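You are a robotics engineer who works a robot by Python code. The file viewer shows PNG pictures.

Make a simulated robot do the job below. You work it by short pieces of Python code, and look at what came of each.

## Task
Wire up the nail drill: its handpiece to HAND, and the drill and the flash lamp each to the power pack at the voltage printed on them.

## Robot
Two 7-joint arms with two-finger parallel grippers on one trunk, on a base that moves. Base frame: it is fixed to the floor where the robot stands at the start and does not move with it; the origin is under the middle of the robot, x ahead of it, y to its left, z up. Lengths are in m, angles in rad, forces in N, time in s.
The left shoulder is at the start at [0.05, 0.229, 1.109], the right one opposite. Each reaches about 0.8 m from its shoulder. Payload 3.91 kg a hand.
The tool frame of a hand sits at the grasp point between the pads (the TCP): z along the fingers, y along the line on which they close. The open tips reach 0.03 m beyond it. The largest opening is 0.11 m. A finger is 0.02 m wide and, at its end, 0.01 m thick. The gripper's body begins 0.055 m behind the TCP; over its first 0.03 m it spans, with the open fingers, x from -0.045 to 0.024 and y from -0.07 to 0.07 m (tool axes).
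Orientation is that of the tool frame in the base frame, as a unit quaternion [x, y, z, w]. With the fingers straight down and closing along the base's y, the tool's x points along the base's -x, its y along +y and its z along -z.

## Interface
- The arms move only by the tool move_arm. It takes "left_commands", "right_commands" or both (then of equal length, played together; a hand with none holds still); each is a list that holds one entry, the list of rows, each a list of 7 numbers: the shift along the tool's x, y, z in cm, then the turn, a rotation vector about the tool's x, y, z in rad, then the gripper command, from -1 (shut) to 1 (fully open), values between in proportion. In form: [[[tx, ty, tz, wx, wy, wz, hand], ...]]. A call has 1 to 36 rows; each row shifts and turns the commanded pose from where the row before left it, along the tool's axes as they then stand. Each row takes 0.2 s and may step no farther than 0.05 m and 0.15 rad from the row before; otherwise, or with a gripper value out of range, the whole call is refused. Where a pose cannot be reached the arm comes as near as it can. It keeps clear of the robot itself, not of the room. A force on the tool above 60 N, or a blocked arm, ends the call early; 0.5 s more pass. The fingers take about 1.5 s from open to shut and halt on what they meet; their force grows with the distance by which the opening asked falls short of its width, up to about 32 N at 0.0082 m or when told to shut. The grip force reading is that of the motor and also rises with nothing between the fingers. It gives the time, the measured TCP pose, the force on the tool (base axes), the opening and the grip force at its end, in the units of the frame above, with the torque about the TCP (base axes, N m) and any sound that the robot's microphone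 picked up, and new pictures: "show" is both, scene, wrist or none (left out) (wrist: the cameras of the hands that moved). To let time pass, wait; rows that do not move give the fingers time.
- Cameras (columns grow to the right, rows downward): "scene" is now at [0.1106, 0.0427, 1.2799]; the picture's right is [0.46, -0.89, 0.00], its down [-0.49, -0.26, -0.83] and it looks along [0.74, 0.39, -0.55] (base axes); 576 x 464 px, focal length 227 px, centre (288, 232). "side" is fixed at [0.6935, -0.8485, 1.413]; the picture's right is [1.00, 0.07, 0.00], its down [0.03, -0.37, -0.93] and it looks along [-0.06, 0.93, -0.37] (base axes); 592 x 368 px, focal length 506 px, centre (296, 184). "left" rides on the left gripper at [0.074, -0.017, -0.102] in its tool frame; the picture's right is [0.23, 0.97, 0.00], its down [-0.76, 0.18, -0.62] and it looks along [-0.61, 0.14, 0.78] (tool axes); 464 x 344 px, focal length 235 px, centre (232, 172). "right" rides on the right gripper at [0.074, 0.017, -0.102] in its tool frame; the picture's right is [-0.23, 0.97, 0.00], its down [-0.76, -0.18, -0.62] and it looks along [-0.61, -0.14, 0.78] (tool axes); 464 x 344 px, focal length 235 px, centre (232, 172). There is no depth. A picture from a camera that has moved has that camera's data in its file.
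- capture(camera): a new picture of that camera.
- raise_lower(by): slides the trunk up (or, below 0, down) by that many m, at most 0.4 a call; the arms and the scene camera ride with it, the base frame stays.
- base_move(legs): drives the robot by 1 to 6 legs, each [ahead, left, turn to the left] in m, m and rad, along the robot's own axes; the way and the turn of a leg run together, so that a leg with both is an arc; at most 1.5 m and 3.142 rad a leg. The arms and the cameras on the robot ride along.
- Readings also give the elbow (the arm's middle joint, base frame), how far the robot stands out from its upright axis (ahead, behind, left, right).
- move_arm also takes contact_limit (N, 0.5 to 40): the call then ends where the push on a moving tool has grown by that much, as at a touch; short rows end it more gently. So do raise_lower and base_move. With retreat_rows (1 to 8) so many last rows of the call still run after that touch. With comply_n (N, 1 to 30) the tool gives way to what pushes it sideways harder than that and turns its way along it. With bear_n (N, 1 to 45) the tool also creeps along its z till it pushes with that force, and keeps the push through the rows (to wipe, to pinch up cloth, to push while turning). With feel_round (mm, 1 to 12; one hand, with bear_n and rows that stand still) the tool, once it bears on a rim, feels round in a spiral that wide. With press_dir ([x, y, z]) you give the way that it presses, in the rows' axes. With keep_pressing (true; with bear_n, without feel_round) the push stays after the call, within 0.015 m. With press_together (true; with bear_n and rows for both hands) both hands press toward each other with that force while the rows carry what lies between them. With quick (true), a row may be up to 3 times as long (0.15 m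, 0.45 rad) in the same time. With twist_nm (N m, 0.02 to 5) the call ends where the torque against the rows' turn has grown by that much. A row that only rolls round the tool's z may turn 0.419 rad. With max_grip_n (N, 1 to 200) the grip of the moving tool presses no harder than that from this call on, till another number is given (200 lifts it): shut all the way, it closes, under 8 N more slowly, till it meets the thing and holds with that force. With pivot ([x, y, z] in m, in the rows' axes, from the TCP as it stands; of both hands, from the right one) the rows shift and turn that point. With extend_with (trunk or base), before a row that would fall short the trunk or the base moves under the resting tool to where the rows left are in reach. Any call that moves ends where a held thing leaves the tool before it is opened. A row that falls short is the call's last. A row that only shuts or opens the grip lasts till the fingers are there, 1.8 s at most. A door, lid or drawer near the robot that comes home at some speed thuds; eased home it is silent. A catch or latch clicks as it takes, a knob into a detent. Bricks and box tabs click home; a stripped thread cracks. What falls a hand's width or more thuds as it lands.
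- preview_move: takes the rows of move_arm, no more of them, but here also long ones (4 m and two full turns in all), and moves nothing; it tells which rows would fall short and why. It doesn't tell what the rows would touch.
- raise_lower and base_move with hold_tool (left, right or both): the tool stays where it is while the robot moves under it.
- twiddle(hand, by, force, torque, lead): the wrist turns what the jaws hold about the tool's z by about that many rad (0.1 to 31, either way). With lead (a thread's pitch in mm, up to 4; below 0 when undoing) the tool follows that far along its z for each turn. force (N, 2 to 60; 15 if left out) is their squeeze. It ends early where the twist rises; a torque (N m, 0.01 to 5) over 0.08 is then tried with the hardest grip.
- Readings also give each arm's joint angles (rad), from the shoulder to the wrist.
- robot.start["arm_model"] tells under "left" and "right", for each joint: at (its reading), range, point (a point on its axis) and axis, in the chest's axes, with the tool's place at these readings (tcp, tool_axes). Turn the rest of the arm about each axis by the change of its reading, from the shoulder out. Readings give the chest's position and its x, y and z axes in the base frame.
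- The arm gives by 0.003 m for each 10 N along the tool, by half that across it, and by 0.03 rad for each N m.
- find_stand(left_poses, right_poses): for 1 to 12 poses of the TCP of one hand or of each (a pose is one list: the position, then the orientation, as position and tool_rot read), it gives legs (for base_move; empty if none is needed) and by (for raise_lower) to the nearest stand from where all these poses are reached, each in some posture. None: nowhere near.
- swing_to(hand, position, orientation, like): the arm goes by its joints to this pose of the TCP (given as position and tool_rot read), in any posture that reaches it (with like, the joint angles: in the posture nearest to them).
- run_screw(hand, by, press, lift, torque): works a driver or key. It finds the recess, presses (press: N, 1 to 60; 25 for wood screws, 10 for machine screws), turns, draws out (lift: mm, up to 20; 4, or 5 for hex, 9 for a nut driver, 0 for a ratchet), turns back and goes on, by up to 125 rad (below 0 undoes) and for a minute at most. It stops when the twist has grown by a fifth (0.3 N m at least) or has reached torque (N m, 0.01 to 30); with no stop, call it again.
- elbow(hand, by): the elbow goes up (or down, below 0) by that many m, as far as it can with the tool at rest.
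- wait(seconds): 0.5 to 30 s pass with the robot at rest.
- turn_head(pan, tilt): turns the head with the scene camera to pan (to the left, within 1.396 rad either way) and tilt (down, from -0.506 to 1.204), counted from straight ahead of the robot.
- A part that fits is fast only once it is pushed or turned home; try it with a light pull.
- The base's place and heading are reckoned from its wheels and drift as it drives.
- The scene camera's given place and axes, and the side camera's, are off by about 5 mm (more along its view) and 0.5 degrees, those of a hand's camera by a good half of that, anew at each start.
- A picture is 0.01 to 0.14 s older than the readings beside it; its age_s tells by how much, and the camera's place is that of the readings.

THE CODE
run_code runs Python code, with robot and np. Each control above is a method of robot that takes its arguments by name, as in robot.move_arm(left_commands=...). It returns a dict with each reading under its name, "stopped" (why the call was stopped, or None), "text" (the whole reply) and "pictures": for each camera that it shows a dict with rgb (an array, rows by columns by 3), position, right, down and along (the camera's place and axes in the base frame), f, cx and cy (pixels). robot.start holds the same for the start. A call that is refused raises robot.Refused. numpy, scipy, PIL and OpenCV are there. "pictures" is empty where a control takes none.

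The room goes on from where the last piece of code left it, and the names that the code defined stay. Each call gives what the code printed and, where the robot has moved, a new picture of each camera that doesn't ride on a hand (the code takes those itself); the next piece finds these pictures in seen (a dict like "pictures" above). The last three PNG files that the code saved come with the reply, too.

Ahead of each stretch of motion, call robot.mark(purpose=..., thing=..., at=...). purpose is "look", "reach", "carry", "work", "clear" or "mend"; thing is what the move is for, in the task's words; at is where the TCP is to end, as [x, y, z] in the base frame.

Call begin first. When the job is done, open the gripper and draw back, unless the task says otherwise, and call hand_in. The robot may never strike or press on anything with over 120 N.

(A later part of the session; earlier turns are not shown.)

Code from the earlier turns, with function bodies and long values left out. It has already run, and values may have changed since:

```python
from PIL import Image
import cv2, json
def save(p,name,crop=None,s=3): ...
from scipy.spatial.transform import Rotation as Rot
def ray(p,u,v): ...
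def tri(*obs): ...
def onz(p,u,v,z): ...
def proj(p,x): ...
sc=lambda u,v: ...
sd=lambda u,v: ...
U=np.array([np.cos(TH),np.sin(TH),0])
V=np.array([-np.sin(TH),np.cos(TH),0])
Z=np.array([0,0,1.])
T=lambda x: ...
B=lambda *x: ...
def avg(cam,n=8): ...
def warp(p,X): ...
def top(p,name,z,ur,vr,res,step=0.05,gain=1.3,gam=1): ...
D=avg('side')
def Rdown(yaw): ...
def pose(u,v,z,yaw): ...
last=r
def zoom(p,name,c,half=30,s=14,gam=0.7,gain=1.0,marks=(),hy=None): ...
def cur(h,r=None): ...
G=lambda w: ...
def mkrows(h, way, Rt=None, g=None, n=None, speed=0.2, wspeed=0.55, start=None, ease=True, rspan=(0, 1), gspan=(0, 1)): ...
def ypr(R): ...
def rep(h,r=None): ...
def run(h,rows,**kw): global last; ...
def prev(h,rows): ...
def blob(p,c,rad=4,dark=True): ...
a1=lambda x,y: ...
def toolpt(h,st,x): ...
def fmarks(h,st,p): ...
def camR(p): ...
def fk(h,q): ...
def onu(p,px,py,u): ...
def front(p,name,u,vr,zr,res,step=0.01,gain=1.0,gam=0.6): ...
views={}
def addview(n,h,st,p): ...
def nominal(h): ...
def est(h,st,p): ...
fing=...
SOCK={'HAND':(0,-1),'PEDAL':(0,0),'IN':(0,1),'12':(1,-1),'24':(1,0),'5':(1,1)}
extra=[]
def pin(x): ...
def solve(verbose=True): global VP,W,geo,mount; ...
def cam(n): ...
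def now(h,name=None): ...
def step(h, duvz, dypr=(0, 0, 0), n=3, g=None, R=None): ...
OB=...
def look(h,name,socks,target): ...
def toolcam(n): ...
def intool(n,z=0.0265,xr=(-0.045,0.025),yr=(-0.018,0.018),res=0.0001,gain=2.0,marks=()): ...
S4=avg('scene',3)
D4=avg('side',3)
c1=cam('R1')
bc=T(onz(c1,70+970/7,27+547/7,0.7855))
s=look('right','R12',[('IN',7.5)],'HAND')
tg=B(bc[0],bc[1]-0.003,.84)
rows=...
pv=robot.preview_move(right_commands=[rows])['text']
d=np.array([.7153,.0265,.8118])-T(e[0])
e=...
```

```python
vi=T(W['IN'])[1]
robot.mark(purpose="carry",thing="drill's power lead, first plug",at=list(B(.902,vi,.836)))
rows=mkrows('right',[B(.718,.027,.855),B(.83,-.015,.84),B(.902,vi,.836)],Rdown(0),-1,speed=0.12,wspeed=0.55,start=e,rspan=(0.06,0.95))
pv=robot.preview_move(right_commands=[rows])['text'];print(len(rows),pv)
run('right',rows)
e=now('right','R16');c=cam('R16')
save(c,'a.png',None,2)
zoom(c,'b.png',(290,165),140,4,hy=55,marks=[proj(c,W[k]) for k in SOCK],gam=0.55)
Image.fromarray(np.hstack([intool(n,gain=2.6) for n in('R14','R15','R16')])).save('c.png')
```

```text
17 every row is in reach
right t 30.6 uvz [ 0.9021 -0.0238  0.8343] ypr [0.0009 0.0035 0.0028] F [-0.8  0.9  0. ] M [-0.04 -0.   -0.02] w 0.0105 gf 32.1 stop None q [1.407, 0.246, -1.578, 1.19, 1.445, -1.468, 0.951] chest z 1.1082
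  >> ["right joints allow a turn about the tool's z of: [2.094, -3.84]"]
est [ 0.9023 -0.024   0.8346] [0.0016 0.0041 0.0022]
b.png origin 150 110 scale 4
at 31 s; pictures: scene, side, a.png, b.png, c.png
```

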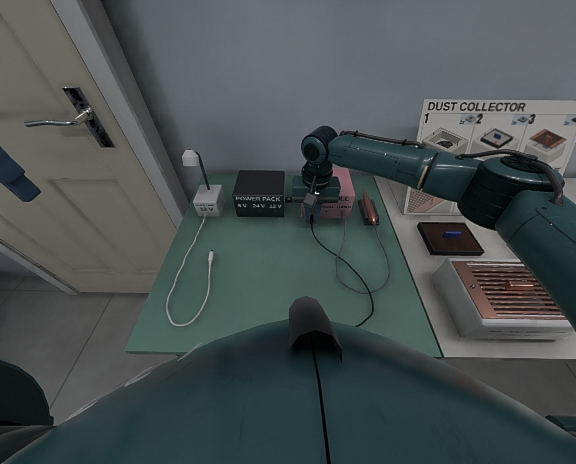

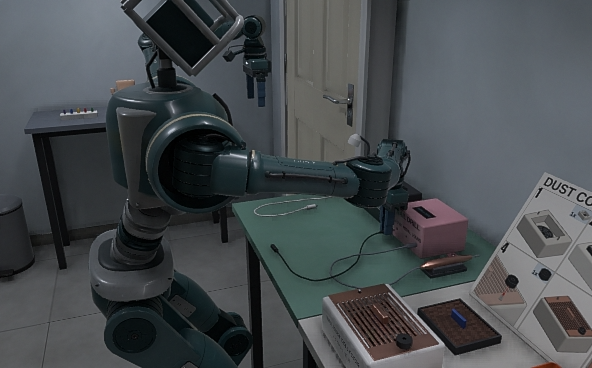

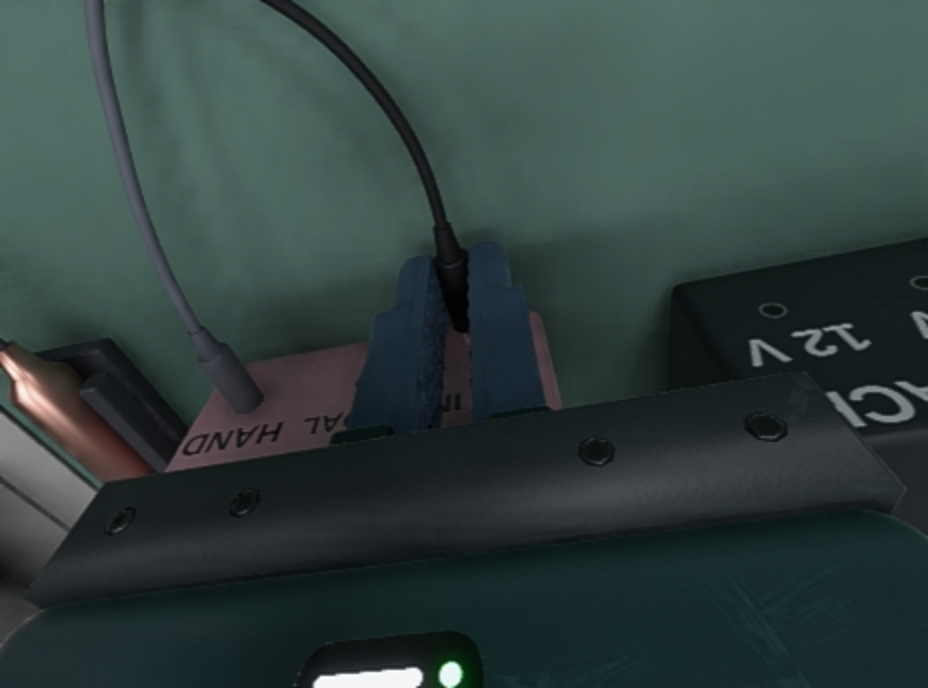

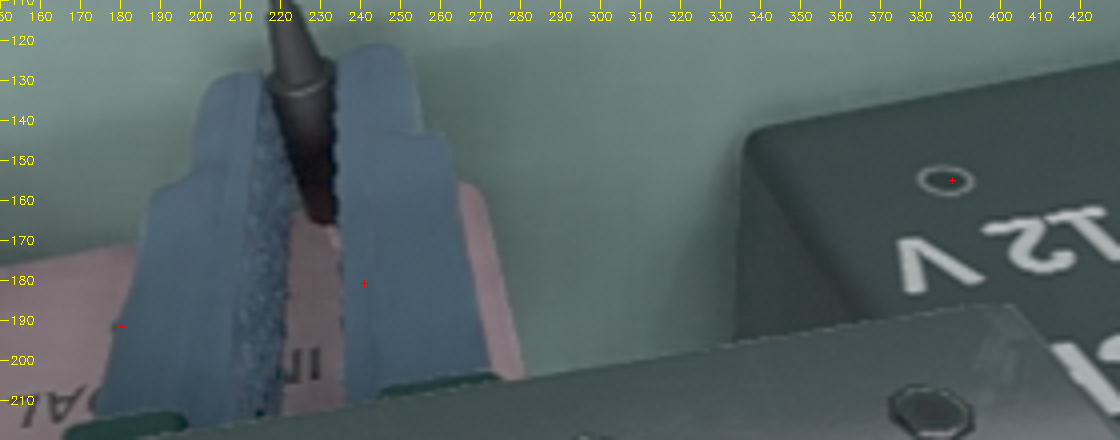

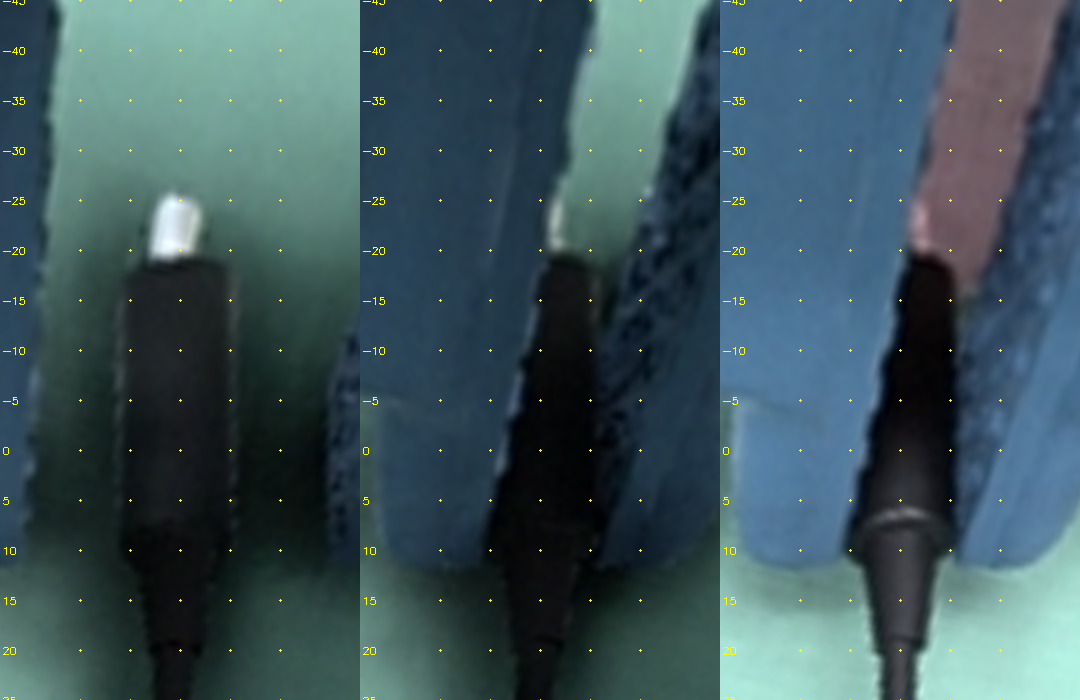

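```python
from scipy import ndimage as ndi
def fpatch(c,v,z,hv,hz,res=0.0001):
    zs=z+np.arange(round(hz/res),-round(hz/res)-1,-1)*res;vs=v+np.arange(round(hv/res),-round(hv/res)-1,-1)*res
    X=zs[:,None,None]*Z+vs[None,:,None]*V+(geo[0]-geo[4]*vs)[None,:,None]*U
    return warp(c,X).mean(2).astype(np.float32)
def fpt(v,z): return B(geo[0]-geo[4]*v,v,z)
def ring(c,k,sr=0.004):
    _,v,z=T(W[k]);g=fpatch(c,v,z,.006+sr,.006+sr)
    yy,xx=np.mgrid[-60:61,-60:61];rr=np.hypot(xx,yy)
    t=(np.exp(-(rr-36)**2/2/6**2)-0.4*(rr<30)).astype(np.float32)
    m=cv2.matchTemplate(g,t,cv2.TM_CCOEFF_NORMED);i,j=np.unravel_index(m.argmax(),m.shape)
    dv,dz=sr-j*1e-4,sr-i*1e-4;print('ring',k,round(float(m.max()),2),round(dv,4),round(dz,4));return proj(c,fpt(v+dv,z+dz))
def lab(ca,cb,v,z,hv,hz,sr=0.003):
    hp=lambda g:(g/ndi.gaussian_filter(g,25)).astype(np.float32)
    m=cv2.matchTemplate(hp(fpatch(cb,v,z,hv+sr,hz+sr)),hp(fpatch(ca,v,z,hv,hz)),cv2.TM_CCOEFF_NORMED);i,j=np.unravel_index(m.argmax(),m.shape)
    dv,dz=sr-j*1e-4,sr-i*1e-4;print('lab',round(float(m.max()),2),round(dv,4),round(dz,4));return proj(ca,fpt(v,z)),proj(cb,fpt(v+dv,z+dz))
OB[:]=[o for o in OB if o[1] not in('12','24','5')]
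for n,ks in(('R1',('12','24','5')),('R2',('12','24')),('R16',('12',))):
    for k in ks: OB.append((n,k,*ring(cam(n),k),0.25))
for n in('R2','R12'): 
    a,b=lab(c,cam(n),-.1145,.828,.008,.005)
    OB.append((n,'AN',*b,0.3))
OB.append(('R16','AN',*a,0.3))
extra.append(lambda m,W,VP:(W['AN']-W['HAND'])@U/0.0003)
solve();p,R=VP['R16'];s=R.inv().apply(W['IN']-p);print(T(p),s)
p,R=VP['R12'];print(R.inv().apply(W['HAND']-p))
Image.fromarray(np.vstack([front(cam(n),None,geo[0],(-.14,.1),(.78,.84),0.0002) for n in('R2','R6','R12','R16')])).save('b.png')
```

```text
ring 12 0.58 0.0002 0.0005
ring 24 0.65 0.0 0.001
ring 5 0.56 0.0007 0.0001
ring 12 0.81 -0.0001 0.0001
ring 24 0.83 0.0001 0.0001
ring 12 0.91 -0.0008 -0.0002
lab 0.92 -0.001 0.0007
lab 0.94 -0.0007 0.0003
cost 19.60816910546113 n 75 mount [ 0.0007  0.0023 -0.001   0.0085 -0.0004 -0.0017  0.      0.      0.
 -0.     -0.      0.      0.0097  0.0005] 
 sd [0.0004 0.0003 0.0006 0.0017 0.0015 0.0017 0.002  0.002  0.002  0.004
 0.004  0.004  0.0001 0.0002] 
geo [ 0.9348 -0.0682  0.1209  0.8091 -0.0018  0.0458] [0.0005 0.0002 0.0005 0.0008 0.0024 0.0002]
HAND [ 0.9346 -0.114   0.8091]
PEDAL [ 0.9347 -0.0682  0.8091]
IN [ 0.9348 -0.0225  0.8091]
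12 [0.9349 0.0751 0.8091]
24 [0.935  0.1209 0.8091]
5 [0.9351 0.1667 0.8091]
AN [ 0.9347 -0.1154  0.8276]
boot [ 0.8004 -0.0874  0.7893]
drBL [0.9359 0.0008 0.7832]
drBR [ 0.9366 -0.1363  0.781 ]
ppBR [0.9371 0.0534 0.7811]
tip [ 0.8362 -0.0875  0.7873]
[]
[-1.1 -0.2  0.5  0.3  0.2 -0.3 -0.2 -1.   0.5  0.1  0.7  0.5 -0.4  0.7]
[ 0.9019 -0.0238  0.8352] [-0.0329  0.0012  0.0259]
[-0.0172 -0.      0.0294]
at 31 s; pictures: b.png
```

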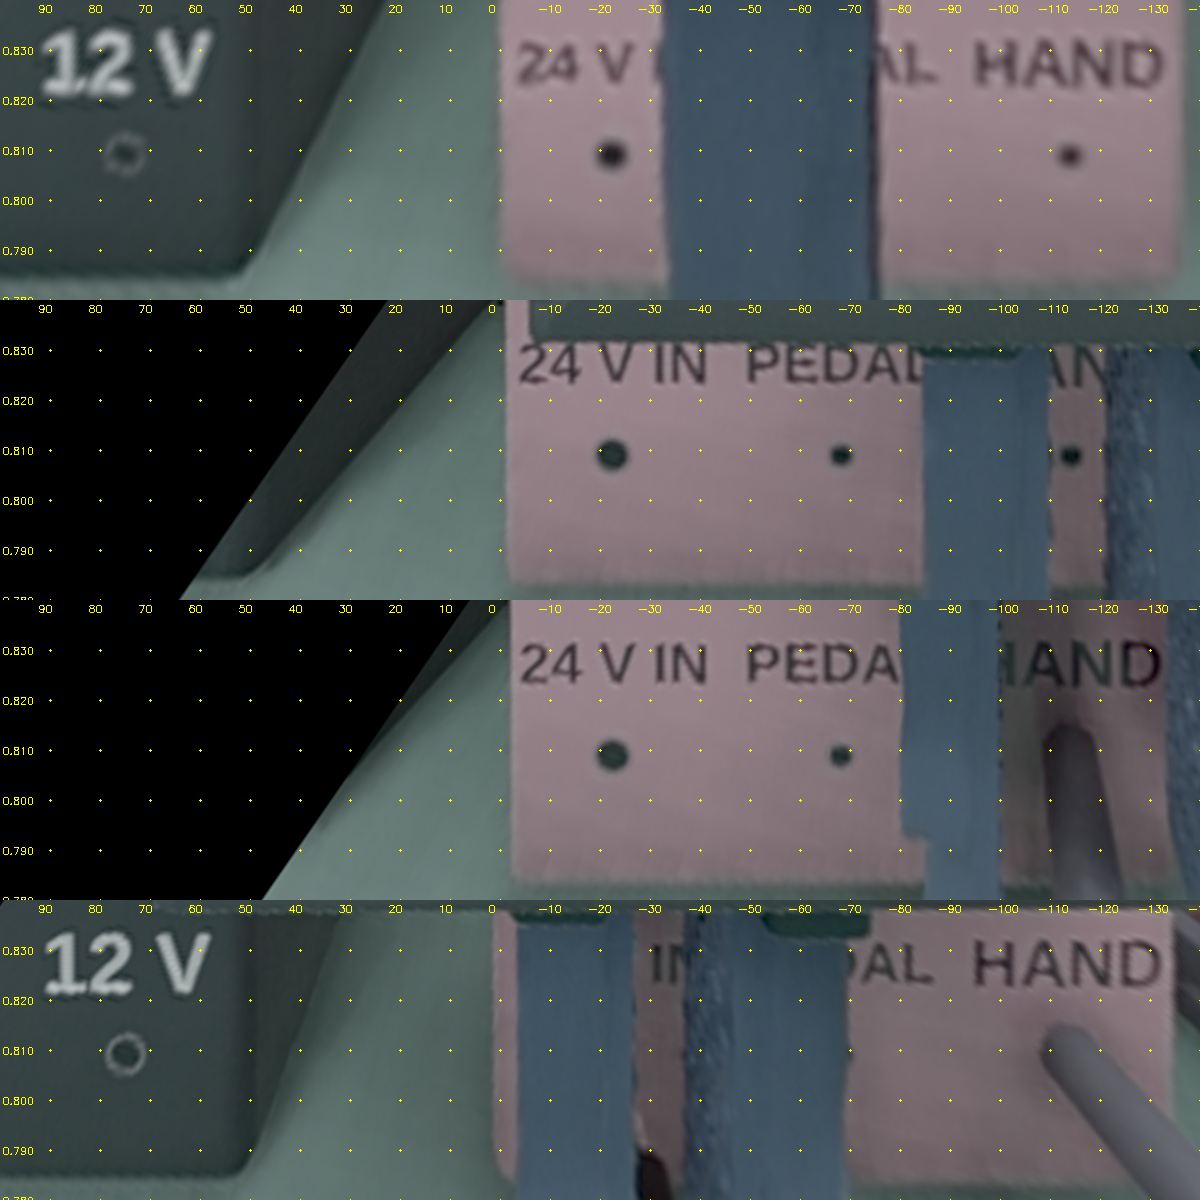

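```python
robot.mark(purpose="work",thing="power lead plug into the drill's 24 V IN",at=list(B(.918,-.0225,.836)))
rows=step('right',(.004,.0013,.001),n=2)+step('right',(.0105,0,0),n=7)
run('right',rows,contact_limit=6)
def look2(name,target,h='right'):
    e=now(h,name);c=cam(name)
    OB.append((name,'12',*ring(c,'12'),0.25))
    a,b=lab(cam('R16'),c,*T(W['AN'])[1:],.008,.005);OB.append((name,'AN',*b,0.3))
    solve(False);p,R=VP[name];s=R.inv().apply(W[target]-p);print('pose',T(p),ypr(R),'socket in tool',s,'geo',geo);return s
s=look2('R17','IN')
Image.fromarray(np.hstack([intool(n,gain=2.6,marks=[s]) for n in('R14','R16','R17')])).save('c.png')
```

```text
right t 33.2 uvz [ 0.9132 -0.0229  0.8371] ypr [-0.0054  0.0122  0.0005] F [-0.8  0.4 -0.1] M [-0.01  0.02  0.04] w 0.0105 gf 32.0 stop stopped in row 9 (right hand): the force on the tool changed by as much as was asked; the commanded pose now lies on the row's line, as far along as the tool got q [1.408, 0.211, -1.567, 1.108, 1.452, -1.477, 0.909] chest z 1.1082
  >> ["right joints allow a turn about the tool's z of: [2.094, -3.84]", "stopped in row 9 (right hand): the force on the tool changed by as much as was asked; the commanded pose now lies on the row's line, as far along as the tool got"]
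est [ 0.9136 -0.0225  0.8372] [-0.0042  0.0115  0.0016]
ring 12 0.91 -0.0003 0.0002
lab 0.97 0.0 0.0005
pose [ 0.9136 -0.0223  0.8371] [-0.0042  0.0115  0.0017] socket in tool [-0.0215 -0.0002  0.0277] geo [ 0.9348 -0.0683  0.1208  0.8092 -0.002   0.0458]
at 33 s; pictures: scene, side, c.png
```

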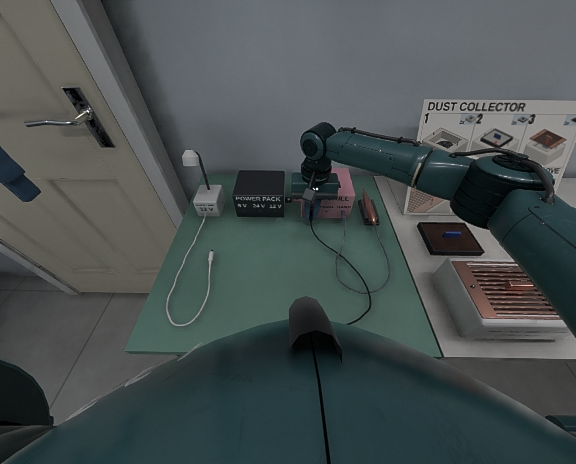

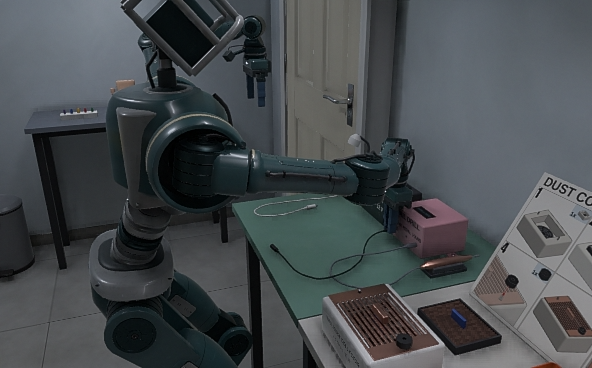

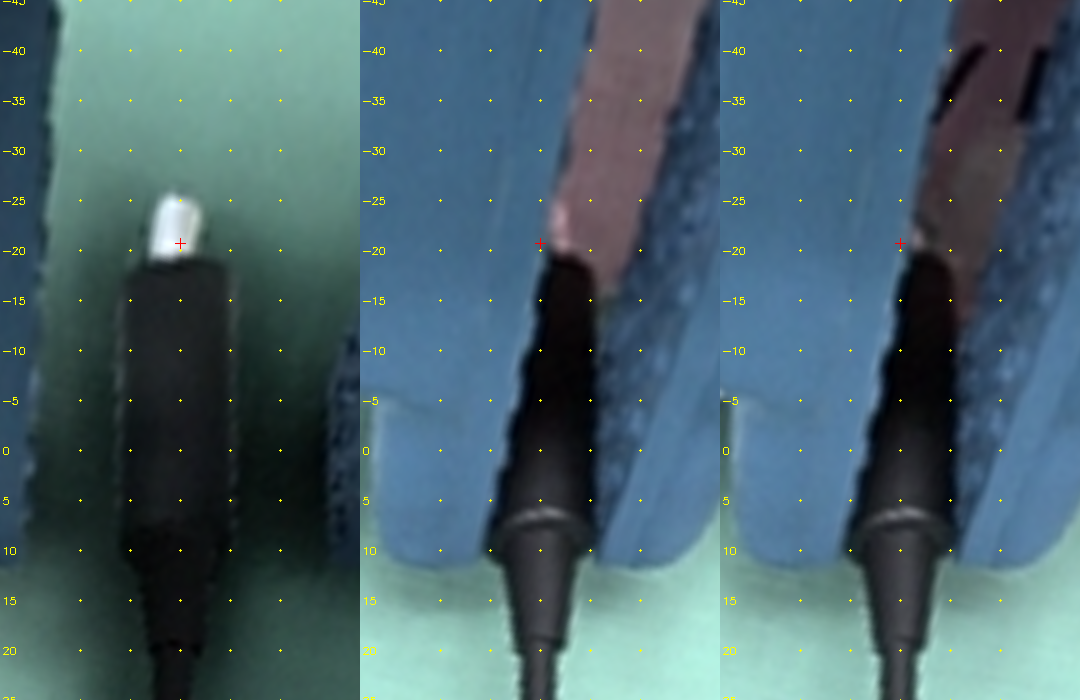

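```python
run('right',step('right',(.0095,0,0),(0,-.004,0),n=7),contact_limit=20)
s=look2('R18','IN')
Image.fromarray(np.hstack([intool(n,gain=2.6,marks=[s]) for n in('R14','R17','R18')])).save('c.png')
```

```text
right t 34.9 uvz [ 0.9202 -0.023   0.8364] ypr [-0.0011  0.0126 -0.0015] F [-10.   -0.8   2.3] M [-0.03  0.21  0.02] w 0.0105 gf 31.8 stop None q [1.408, 0.192, -1.564, 1.061, 1.454, -1.48, 0.881] chest z 1.1086
  >> ["right joints allow a turn about the tool's z of: [2.094, -3.84]", 'heard: snap']
est [ 0.9195 -0.0226  0.8373] [-0.0027  0.0133 -0.0013]
ring 12 0.89 -0.001 0.0012
lab 0.97 0.0008 0.0016
pose [ 0.9189 -0.0222  0.837 ] [-0.0028  0.0134 -0.0011] socket in tool [-0.0163 -0.0002  0.0276] geo [ 0.9349 -0.0683  0.1208  0.8092 -0.0026  0.0458]
at 35 s; pictures: scene, side, c.png
```

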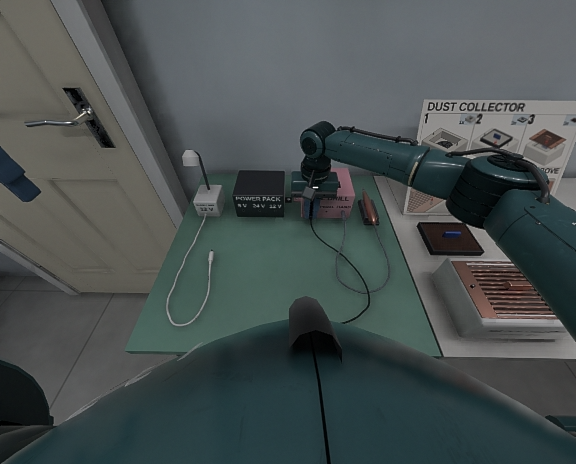

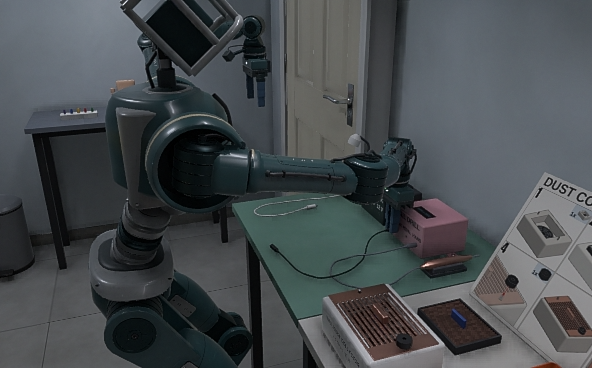

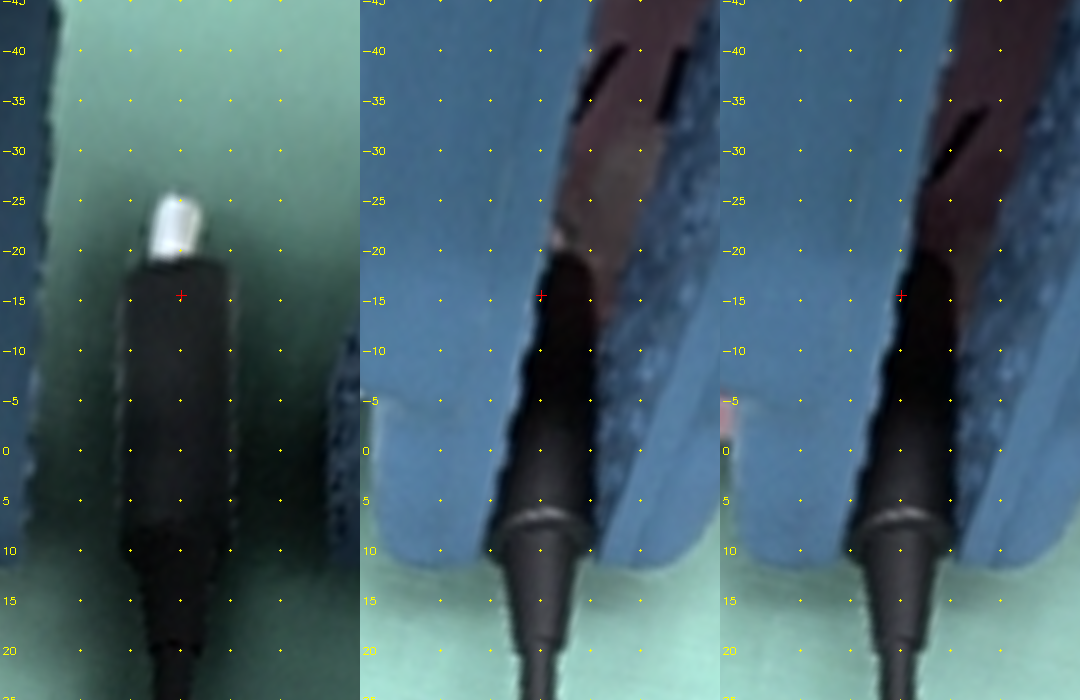

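```python
run('right',step('right',(-.0052,0,0),n=3)+step('right',(0,0,0),n=2))
s=look2('R19','IN')
S5=avg('scene',3);D5=avg('side',3)
top(D5,'a.png',0.79,(0.55,0.98),(-0.3,0.32),0.0006,gain=1.6)
Image.fromarray(np.hstack([top(p,None,0.79,(0.57,0.68),(-0.05,0.06),0.0002,0.02,gain=1.8) for p in(D,D5)])).save('b.png')
print(last['left_joint angles'],T(last['left_position']))
```

```text
right t 36.0 uvz [ 0.9198 -0.0231  0.8362] ypr [-0.003   0.0016  0.0024] F [-0.9 -0.  -0.5] M [-0.01  0.02  0.  ] w 0.0105 gf 32.2 stop None q [1.408, 0.202, -1.564, 1.084, 1.443, -1.473, 0.895] chest z 1.1087
  >> ["right joints allow a turn about the tool's z of: [2.094, -3.84]"]
est [ 0.9196 -0.0225  0.8364] [-0.0026  0.002   0.0024]
ring 12 0.93 -0.0007 0.0006
lab 0.97 0.0011 0.0007
pose [ 0.9191 -0.0224  0.8366] [-0.0027  0.002   0.0024] socket in tool [-0.0159 -0.0001  0.0275] geo [ 0.935  -0.0683  0.1208  0.8091 -0.0027  0.0458]
[0.113, 1.97, 0.265, 2.0, 2.098, -1.73, 0.503] [0.6818 0.4152 1.1042]
at 36 s; pictures: scene, side, a.png, b.png
```

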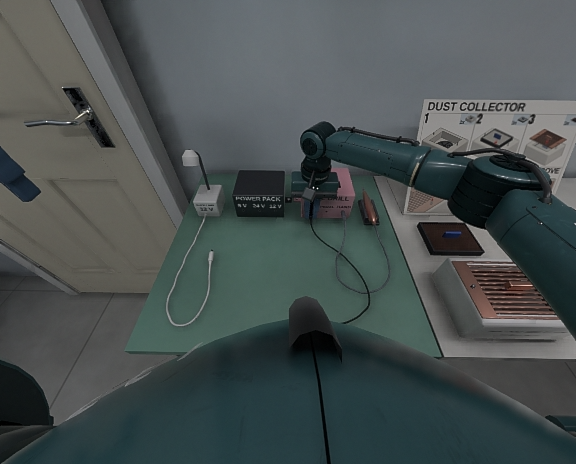

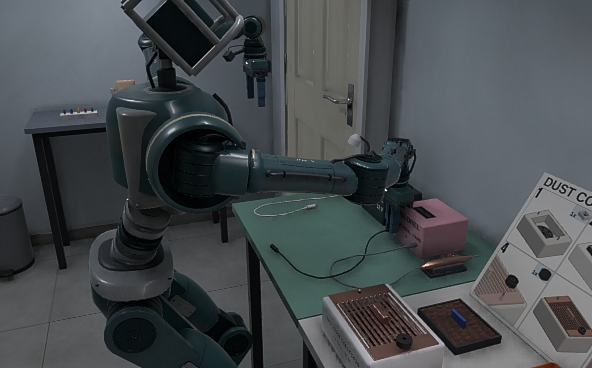

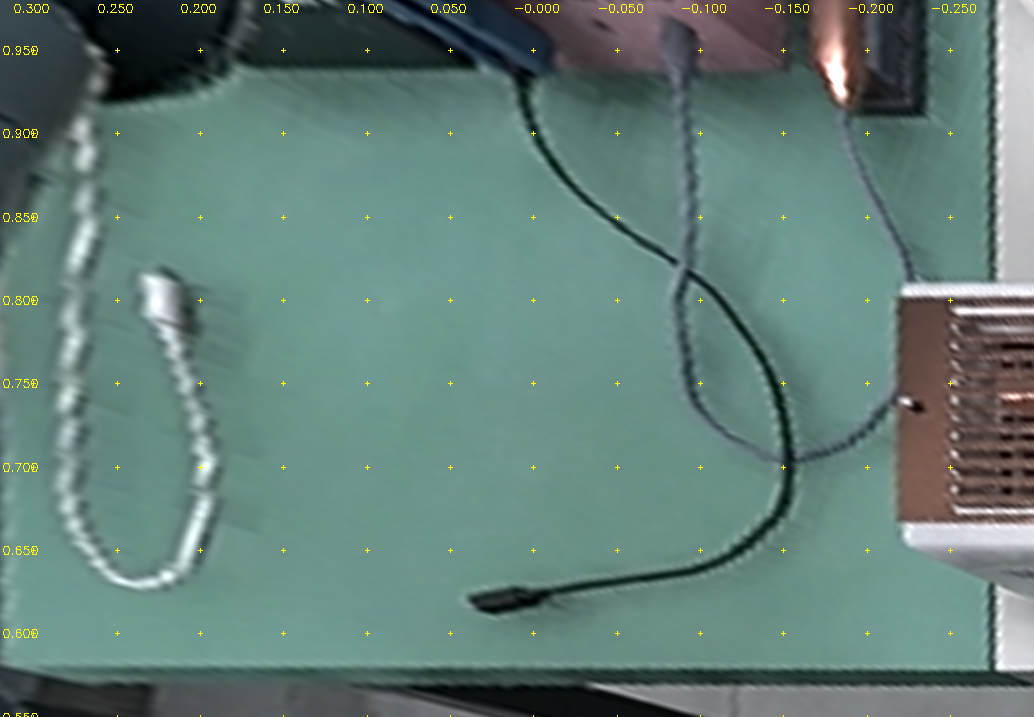

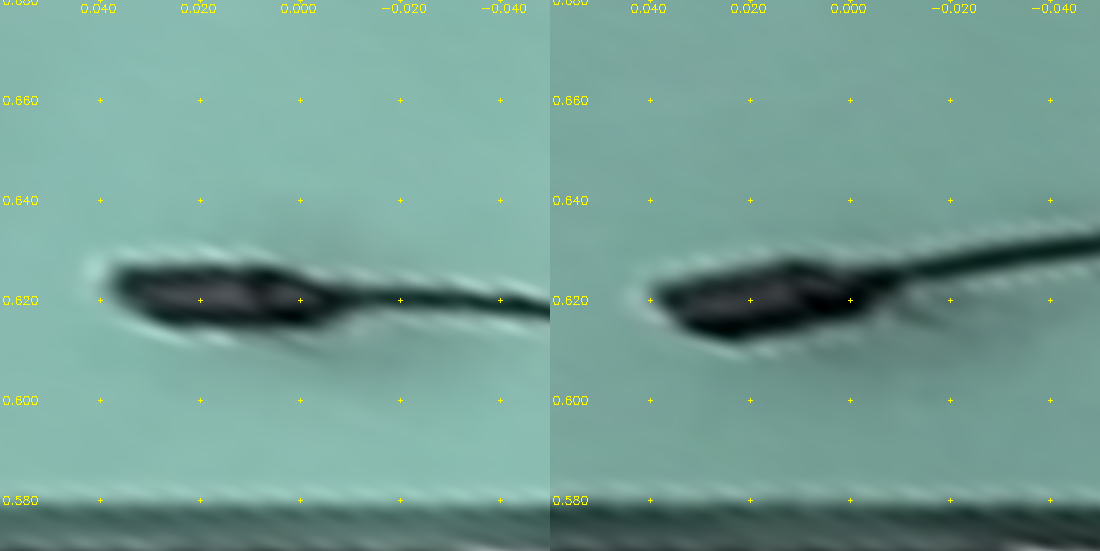

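```python
run('right',step('right',(-.0015,0,0),n=1)+step('right',(0,0,0),n=3))
s=look2('R20','IN')
Image.fromarray(np.hstack([intool(n,gain=2.6,marks=[s]) for n in('R18','R19','R20')])).save('c.png')
L=views['L1']['p']
Image.fromarray(np.hstack([zoom(L,None,(128,115),22,12),zoom(L,None,(315,153),22,12)])).save('a.png')
```

```text
right t 36.9 uvz [ 0.9197 -0.023   0.836 ] ypr [-0.0054 -0.0047  0.0031] F [ 5.1  1.2 -1.4] M [ 0.01 -0.13  0.01] w 0.0105 gf 32.5 stop None q [1.407, 0.208, -1.564, 1.094, 1.438, -1.468, 0.902] chest z 1.1087
  >> ["right joints allow a turn about the tool's z of: [2.094, -3.84]"]
est [ 0.9193 -0.0229  0.8361] [-0.0049 -0.0045  0.0031]
ring 12 0.92 -0.0011 0.0005
lab 0.97 0.0002 0.0004
pose [ 0.9189 -0.0224  0.8364] [-0.0046 -0.0044  0.003 ] socket in tool [-0.0159 -0.0001  0.0274] geo [ 0.9351 -0.0683  0.1207  0.8091 -0.003   0.0458]
at 37 s; pictures: scene, side, c.png, a.png
```

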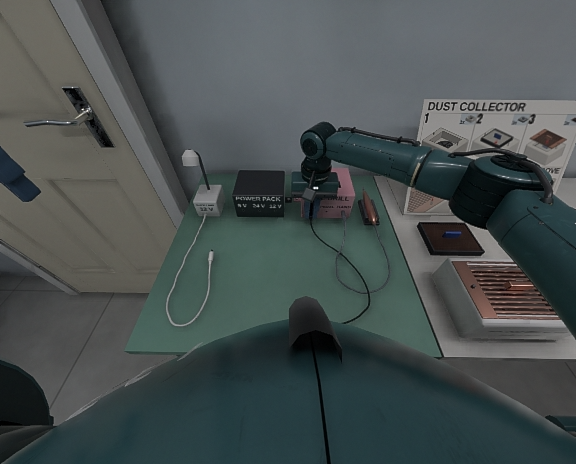

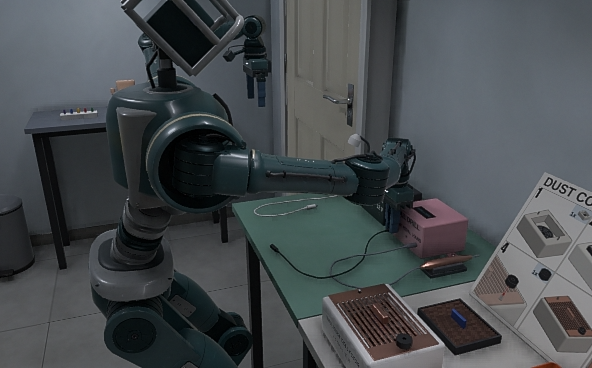

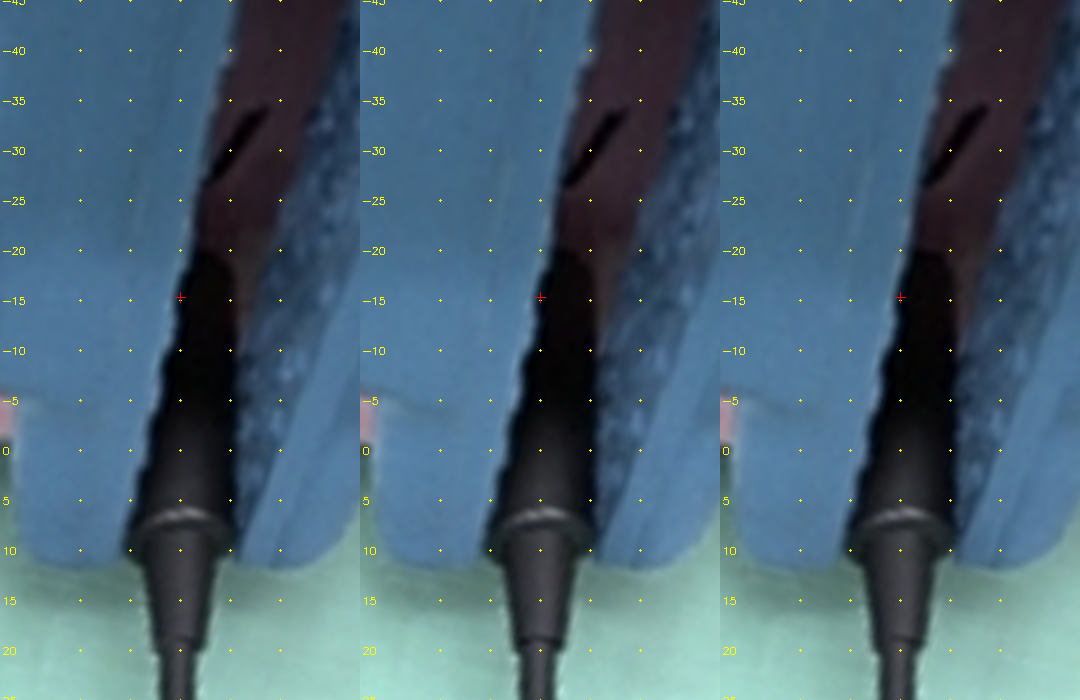

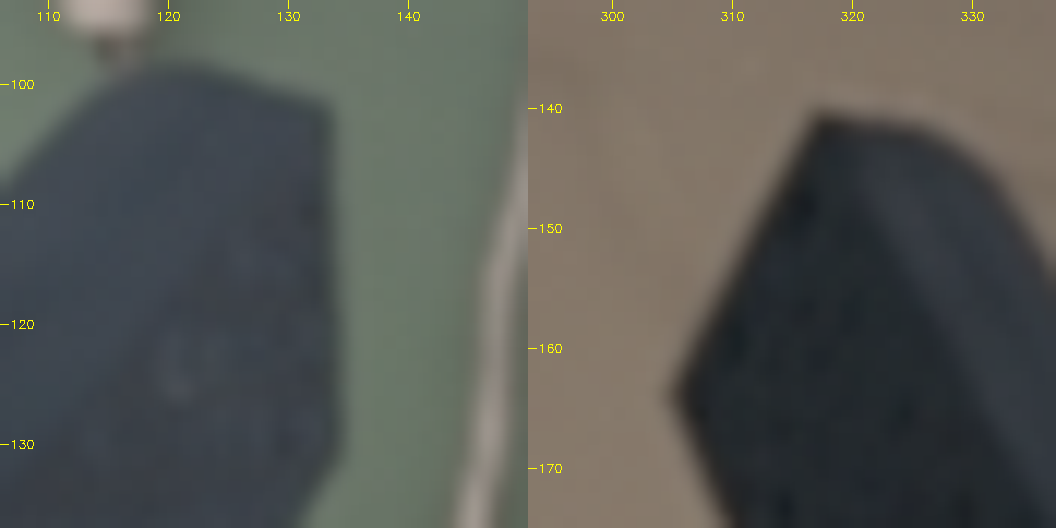

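```python
fing['left']=[(0.11,1,-1,133.7,101.5),(0.11,-1,-1,134.6,131.5),(0.11,1,1,316.9,140.2),(0.11,-1,1,304.7,164.2)]
solve(False);print(mount['left'][0],mount['right'][0])
eL=now('left')
lrows=mkrows('left',[B(.69,.2,1.0),B(.625,.03,.93),B(.6145,.0245,.85)],Rdown(np.pi/2+.17),G(0.03),n=17,start=eL)
rrows=mkrows('right',[B(.914,-.0225,.96),B(.85,-.1,.97),B(.74,-.24,.99)],Rdown(0),G(0.03),n=17,start=VP['R20'])
for q in rrows:q[6]=G(0.03)
print(np.abs(np.array(lrows))[:,:6].max(0),np.linalg.norm(np.array(lrows)[:,:3],axis=1).max())
print(robot.preview_move(left_commands=[lrows],right_commands=[rrows])['text'])
l2=lrows+[[0,0,3.8,0,0,0,-1]]+mkrows('left',[B(.62,.025,.86),B(.82,.11,.84),B(.92,.121,.836)],Rdown(0),-1,n=16,start=(B(.6145,.0245,.812),Rdown(np.pi/2+.17)))
print(robot.preview_move(left_commands=[l2],right_commands=[rrows+[[0,0,0,0,0,0,G(.03)]]*17])['text'])
```

```text
[ 0.0722 -0.014  -0.0977] [ 0.0746  0.0197 -0.1028]
est [0.6824 0.4154 1.1028] [ 0.0041  0.0011 -0.0004]
[2.8236 2.4563 2.0463 0.0001 0.0001 0.1276] 3.5545714609148527
left hand would fall short: row 12, 13, 14, 15, 16, 17 (row 12: joint 1, 2 at its end (1 is at the shoulder); short by 0.026 m and 0.087 rad; another posture of the arm reaches the last pose; with extend_with the robot looks for a place from which the rows are in reach)
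left hand would fall short: row 12, 13, 14, 15, 16, 17, 18, 23, 24, 25, 26, 27, 28, 29, 30, 31, 32, 33, 34 (row 12: joint 1, 2 at its end (1 is at the shoulder); short by 0.026 m and 0.087 rad; another posture of the arm reaches the last pose; with extend_with the robot looks for a place from which the rows are in reach)
at 37 s; pictures: scene, side
```

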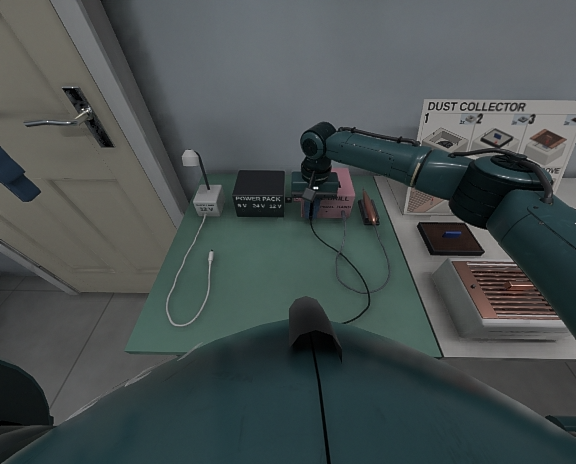

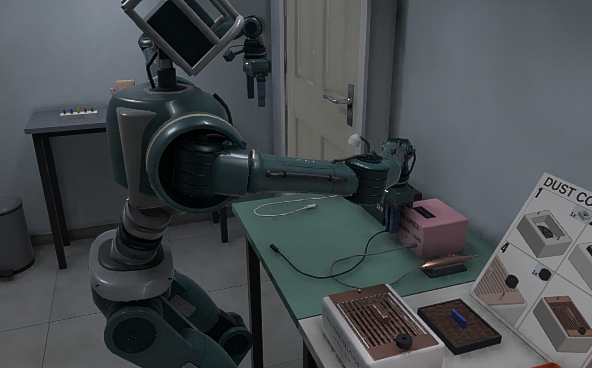

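```python
bx,by,bh=last['robot x, y, heading'];bc0=np.array([bx,by,0]);dth=0.25
Rz=Rot.from_euler('z',-dth)
un=lambda x:bc0+Rz.apply(x-bc0)
rrows=mkrows('right',[B(.914,-.0225,.93),B(.75,-.03,.91),un(B(.6145,.0245,.865))],Rz*Rdown(np.pi/2+.17),G(0.03),n=16,start=VP['R20'],rspan=(0.1,1))
for q in rrows:q[6]=G(0.03)
def longrows(start,poses):
    pp,Rp=start;out=[]
    for p,R in poses:
        out.append([float(a) for a in list(Rp.inv().apply(p-pp)*100)+list((Rp.inv()*R).as_rotvec())+[-0.5]]);pp,Rp=p,R
    return out
ps=[(un(B(u,v,z)),Rz*Rdown(y)) for u,v,z,y in[(.6145,.0245,.865,1.74),(.6145,.0245,.812,1.74),(.65,.03,.85,1.6),(.88,.121,.836,0),(.925,.121,.836,0),(.91,.121,.89,0),(.795,.23,.87,.2),(.795,.23,.812,.2),(.82,.18,.87,.2),(.88,.075,.836,0),(.925,.075,.836,0),(.91,.075,.92,0)]]
print(robot.preview_move(right_commands=[rrows+longrows(ps[0],ps[1:])])['text'])
print(np.abs(np.array(rrows))[:,:6].max(0))
```

```text
every row is in reach
[2.4819 1.8642 1.6351 0.0001 0.0005 0.1291]
at 37 s; pictures: scene, side
```

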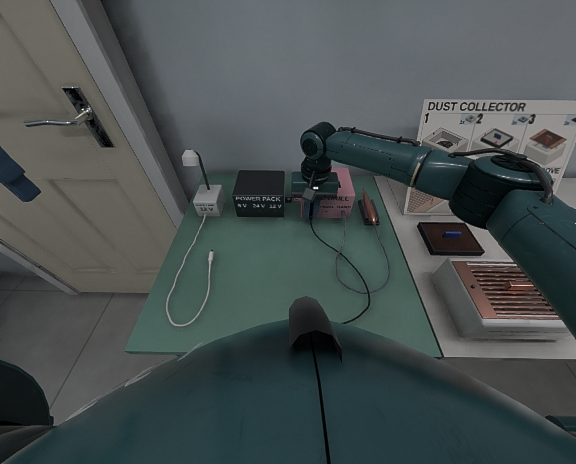

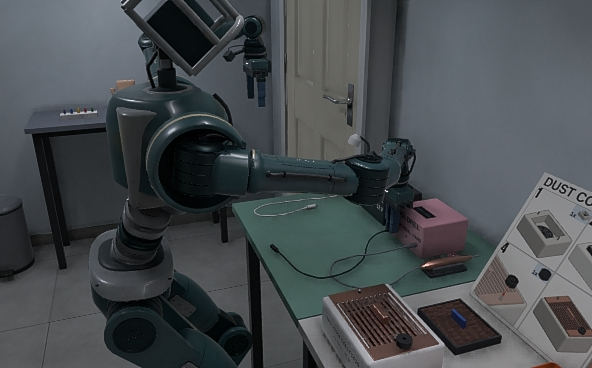

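```python
robot.mark(purpose="clear",thing="drill's power lead, first plug",at=list(B(.914,-.0225,.865)))
run('right',[[0,0,0,0,0,0,G(0.03)]])
e=now('right','R21')
Image.fromarray(np.hstack([intool(n,gain=2.6) for n in('R20','R21')])).save('a.png')
robot.mark(purpose="reach",thing="drill's power lead, second plug",at=list(B(.6145,.0245,.812)))
run('right',rrows)
e=now('right','R22')
if last['stopped'] is None:
    last=robot.base_move(legs=[[0,0,dth]]);rep('right');print(last['robot x, y, heading'])
    e=now('right','R23')
    Image.fromarray(np.vstack([top(cam(n),None,0.7855,(0.59,0.64),(-0.03,0.07),0.0001,0.01,gain=2.0) for n in('R22','R23')])).save('b.png')
    save(cam('R23'),'c.png',None,2)
```

```text
right t 38.1 uvz [ 0.9197 -0.023   0.836 ] ypr [-0.0011 -0.0028  0.0035] F [0.6 0.1 0.8] M [-0.03 -0.01 -0.01] w 0.0303 gf 0.1 stop None q [1.407, 0.206, -1.564, 1.093, 1.438, -1.468, 0.901] chest z 1.1087
  >> ["right joints allow a turn about the tool's z of: [2.094, -3.84]"]
est [ 0.9193 -0.0228  0.8361] [-0.0026 -0.0038  0.0034]
right t 41.7 uvz [ 0.6029 -0.0382  0.8659] ypr [ 1.4918 -0.0056 -0.0009] F [ 0.2 -0.7  0.7] M [ 0.    0.01 -0.01] w 0.0303 gf 0.0 stop None q [1.415, 0.489, -1.658, 2.414, 1.358, -1.562, 0.445] chest z 1.1067
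  >> ["right joints allow a turn about the tool's z of: [2.618, -3.491]"]
est [ 0.6037 -0.0385  0.8659] [ 1.4913 -0.0053 -0.0002]
right t 43.1 uvz [0.6142 0.0221 0.8658] ypr [ 1.739  -0.0062  0.0011] F [0.6 0.6 0.1] M [ 0.01 -0.02 -0.01] w 0.0303 gf 0.1 stop None q [1.415, 0.489, -1.658, 2.412, 1.361, -1.562, 0.445] chest z 1.1067
[0.3215, 0.1699, 0.665]
est [0.6144 0.0222 0.8656] [ 1.7389 -0.0048  0.0004]
at 43 s; pictures: scene, side, a.png, b.png, c.png
```

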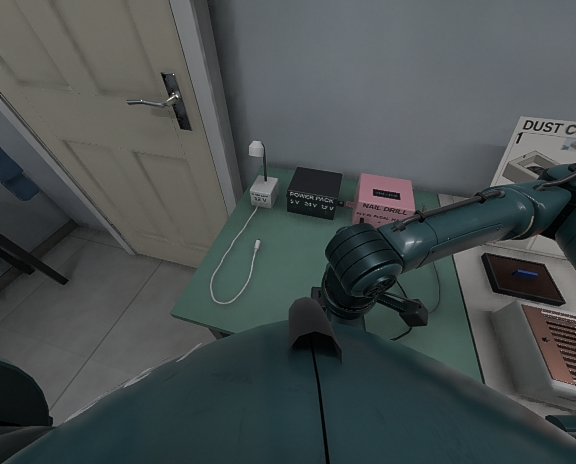

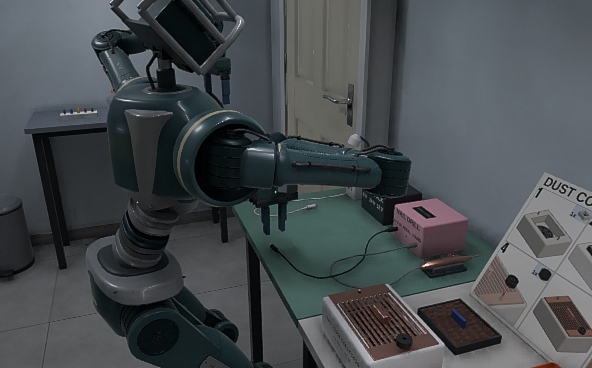

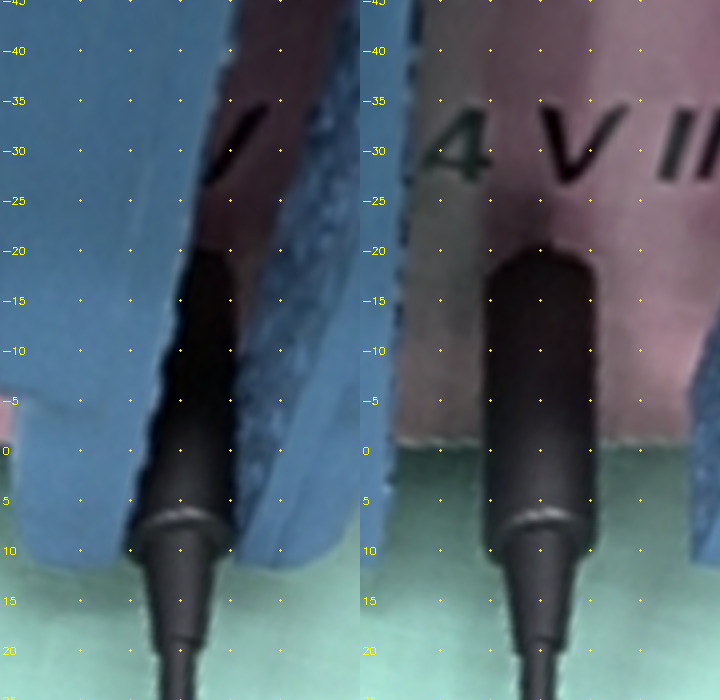

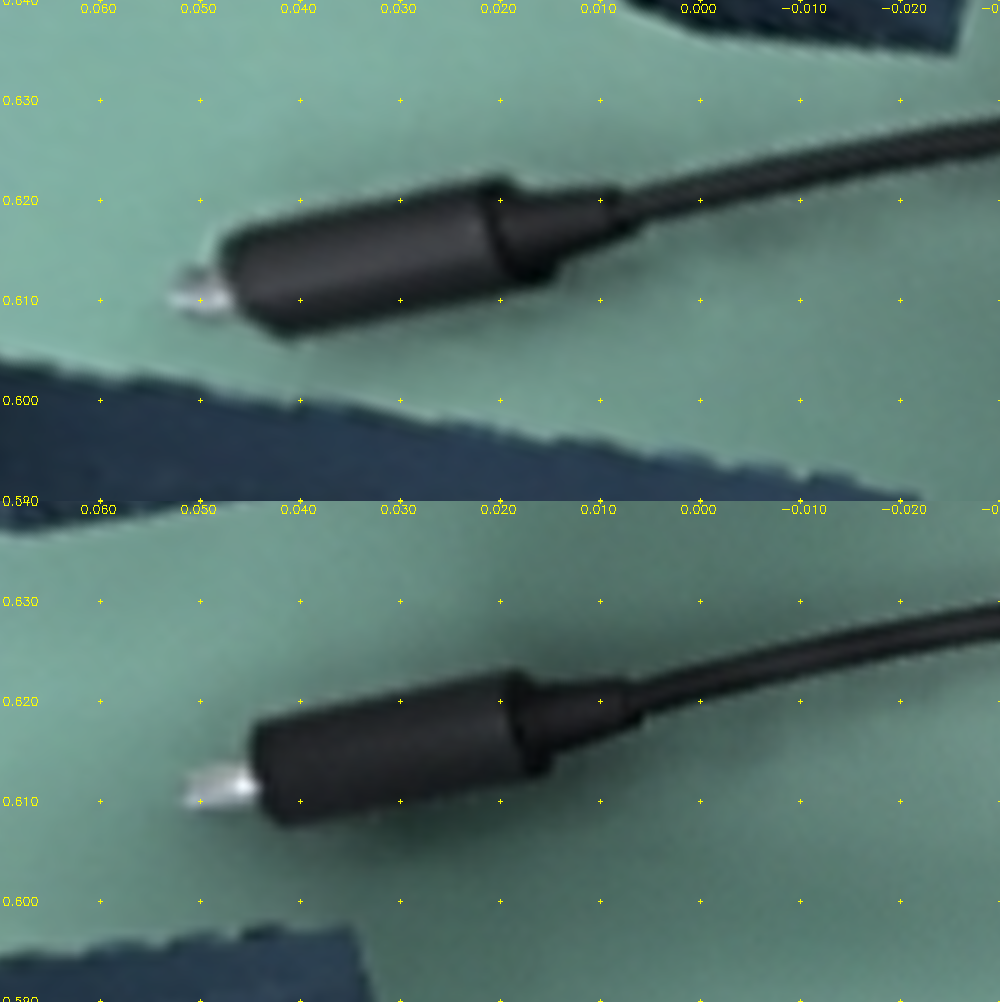

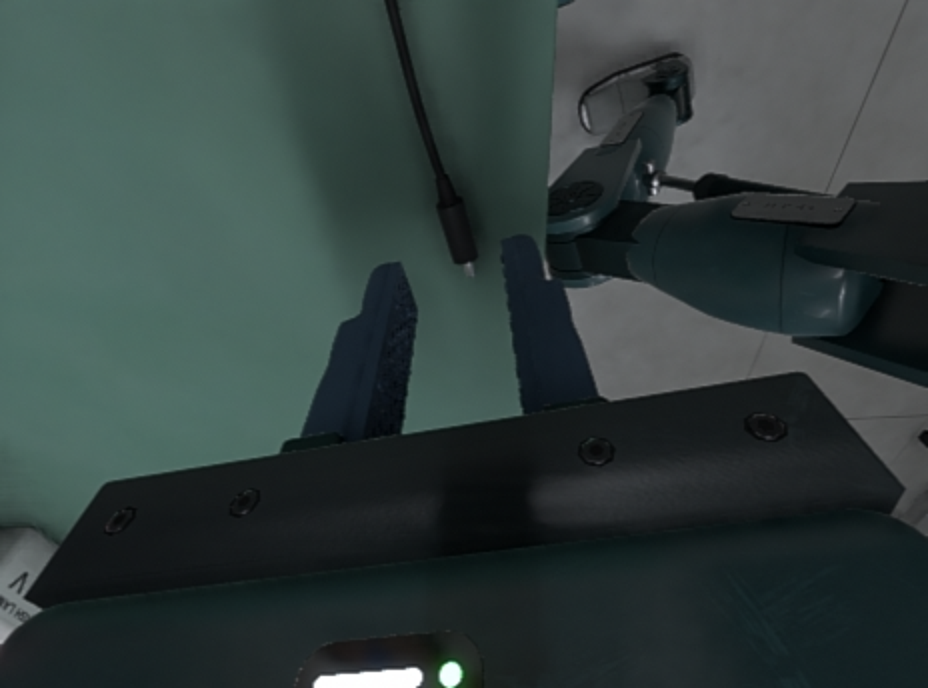

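```python
yw=np.pi/2+.195
rows=mkrows('right',[B(.6158,.0268,.84),B(.6158,.0268,.822)],Rdown(yw),G(0.03),n=4,start=e)
run('right',rows)
e=now('right','R24')
d=np.array([.6158,.0268,.8118])-T(e[0]);d[:2]*=0.7
run('right',step('right',d,n=2),contact_limit=3)
e=now('right','R25')
if last['stopped'] is None:
    run('right',[[0,0,0,0,0,0,-1]])
    e=now('right','R26')
    Image.fromarray(np.hstack([intool(n,gain=2.6) for n in('R25','R26','R15')])).save('a.png')
```

```text
right t 44.2 uvz [0.6156 0.0268 0.8221] ypr [ 1.7623 -0.0026  0.0036] F [-0.3 -0.3  0.7] M [-0.03 -0.02 -0.03] w 0.0303 gf 0.2 stop None q [1.332, 0.476, -1.758, 2.349, 1.213, -1.51, 0.394] chest z 1.1067
  >> ["right joints allow a turn about the tool's z of: [2.793, -3.491]"]
est [0.615  0.0274 0.8218] [ 1.7636 -0.0016  0.004 ]
right t 45.0 uvz [0.6158 0.0272 0.8116] ypr [ 1.7623 -0.0026  0.0036] F [0.  0.1 0.3] M [ 0.01 -0.02  0.  ] w 0.0303 gf 0.1 stop None q [1.314, 0.476, -1.778, 2.337, 1.183, -1.497, 0.389] chest z 1.1067
  >> ["right joints allow a turn about the tool's z of: [2.793, -3.491]"]
est [0.6153 0.0273 0.8116] [ 1.7632 -0.0017  0.0039]
right t 45.8 uvz [0.6158 0.0272 0.8117] ypr [ 1.7623 -0.0026  0.0036] F [-0.6  0.2  0.2] M [0.01 0.02 0.01] w 0.0104 gf 32.1 stop None q [1.314, 0.476, -1.778, 2.337, 1.183, -1.497, 0.389] chest z 1.1067
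  >> ["right joints allow a turn about the tool's z of: [2.793, -3.491]"]
est [0.6153 0.0273 0.8116] [ 1.7633 -0.0017  0.0039]
at 46 s; pictures: scene, side, a.png
```

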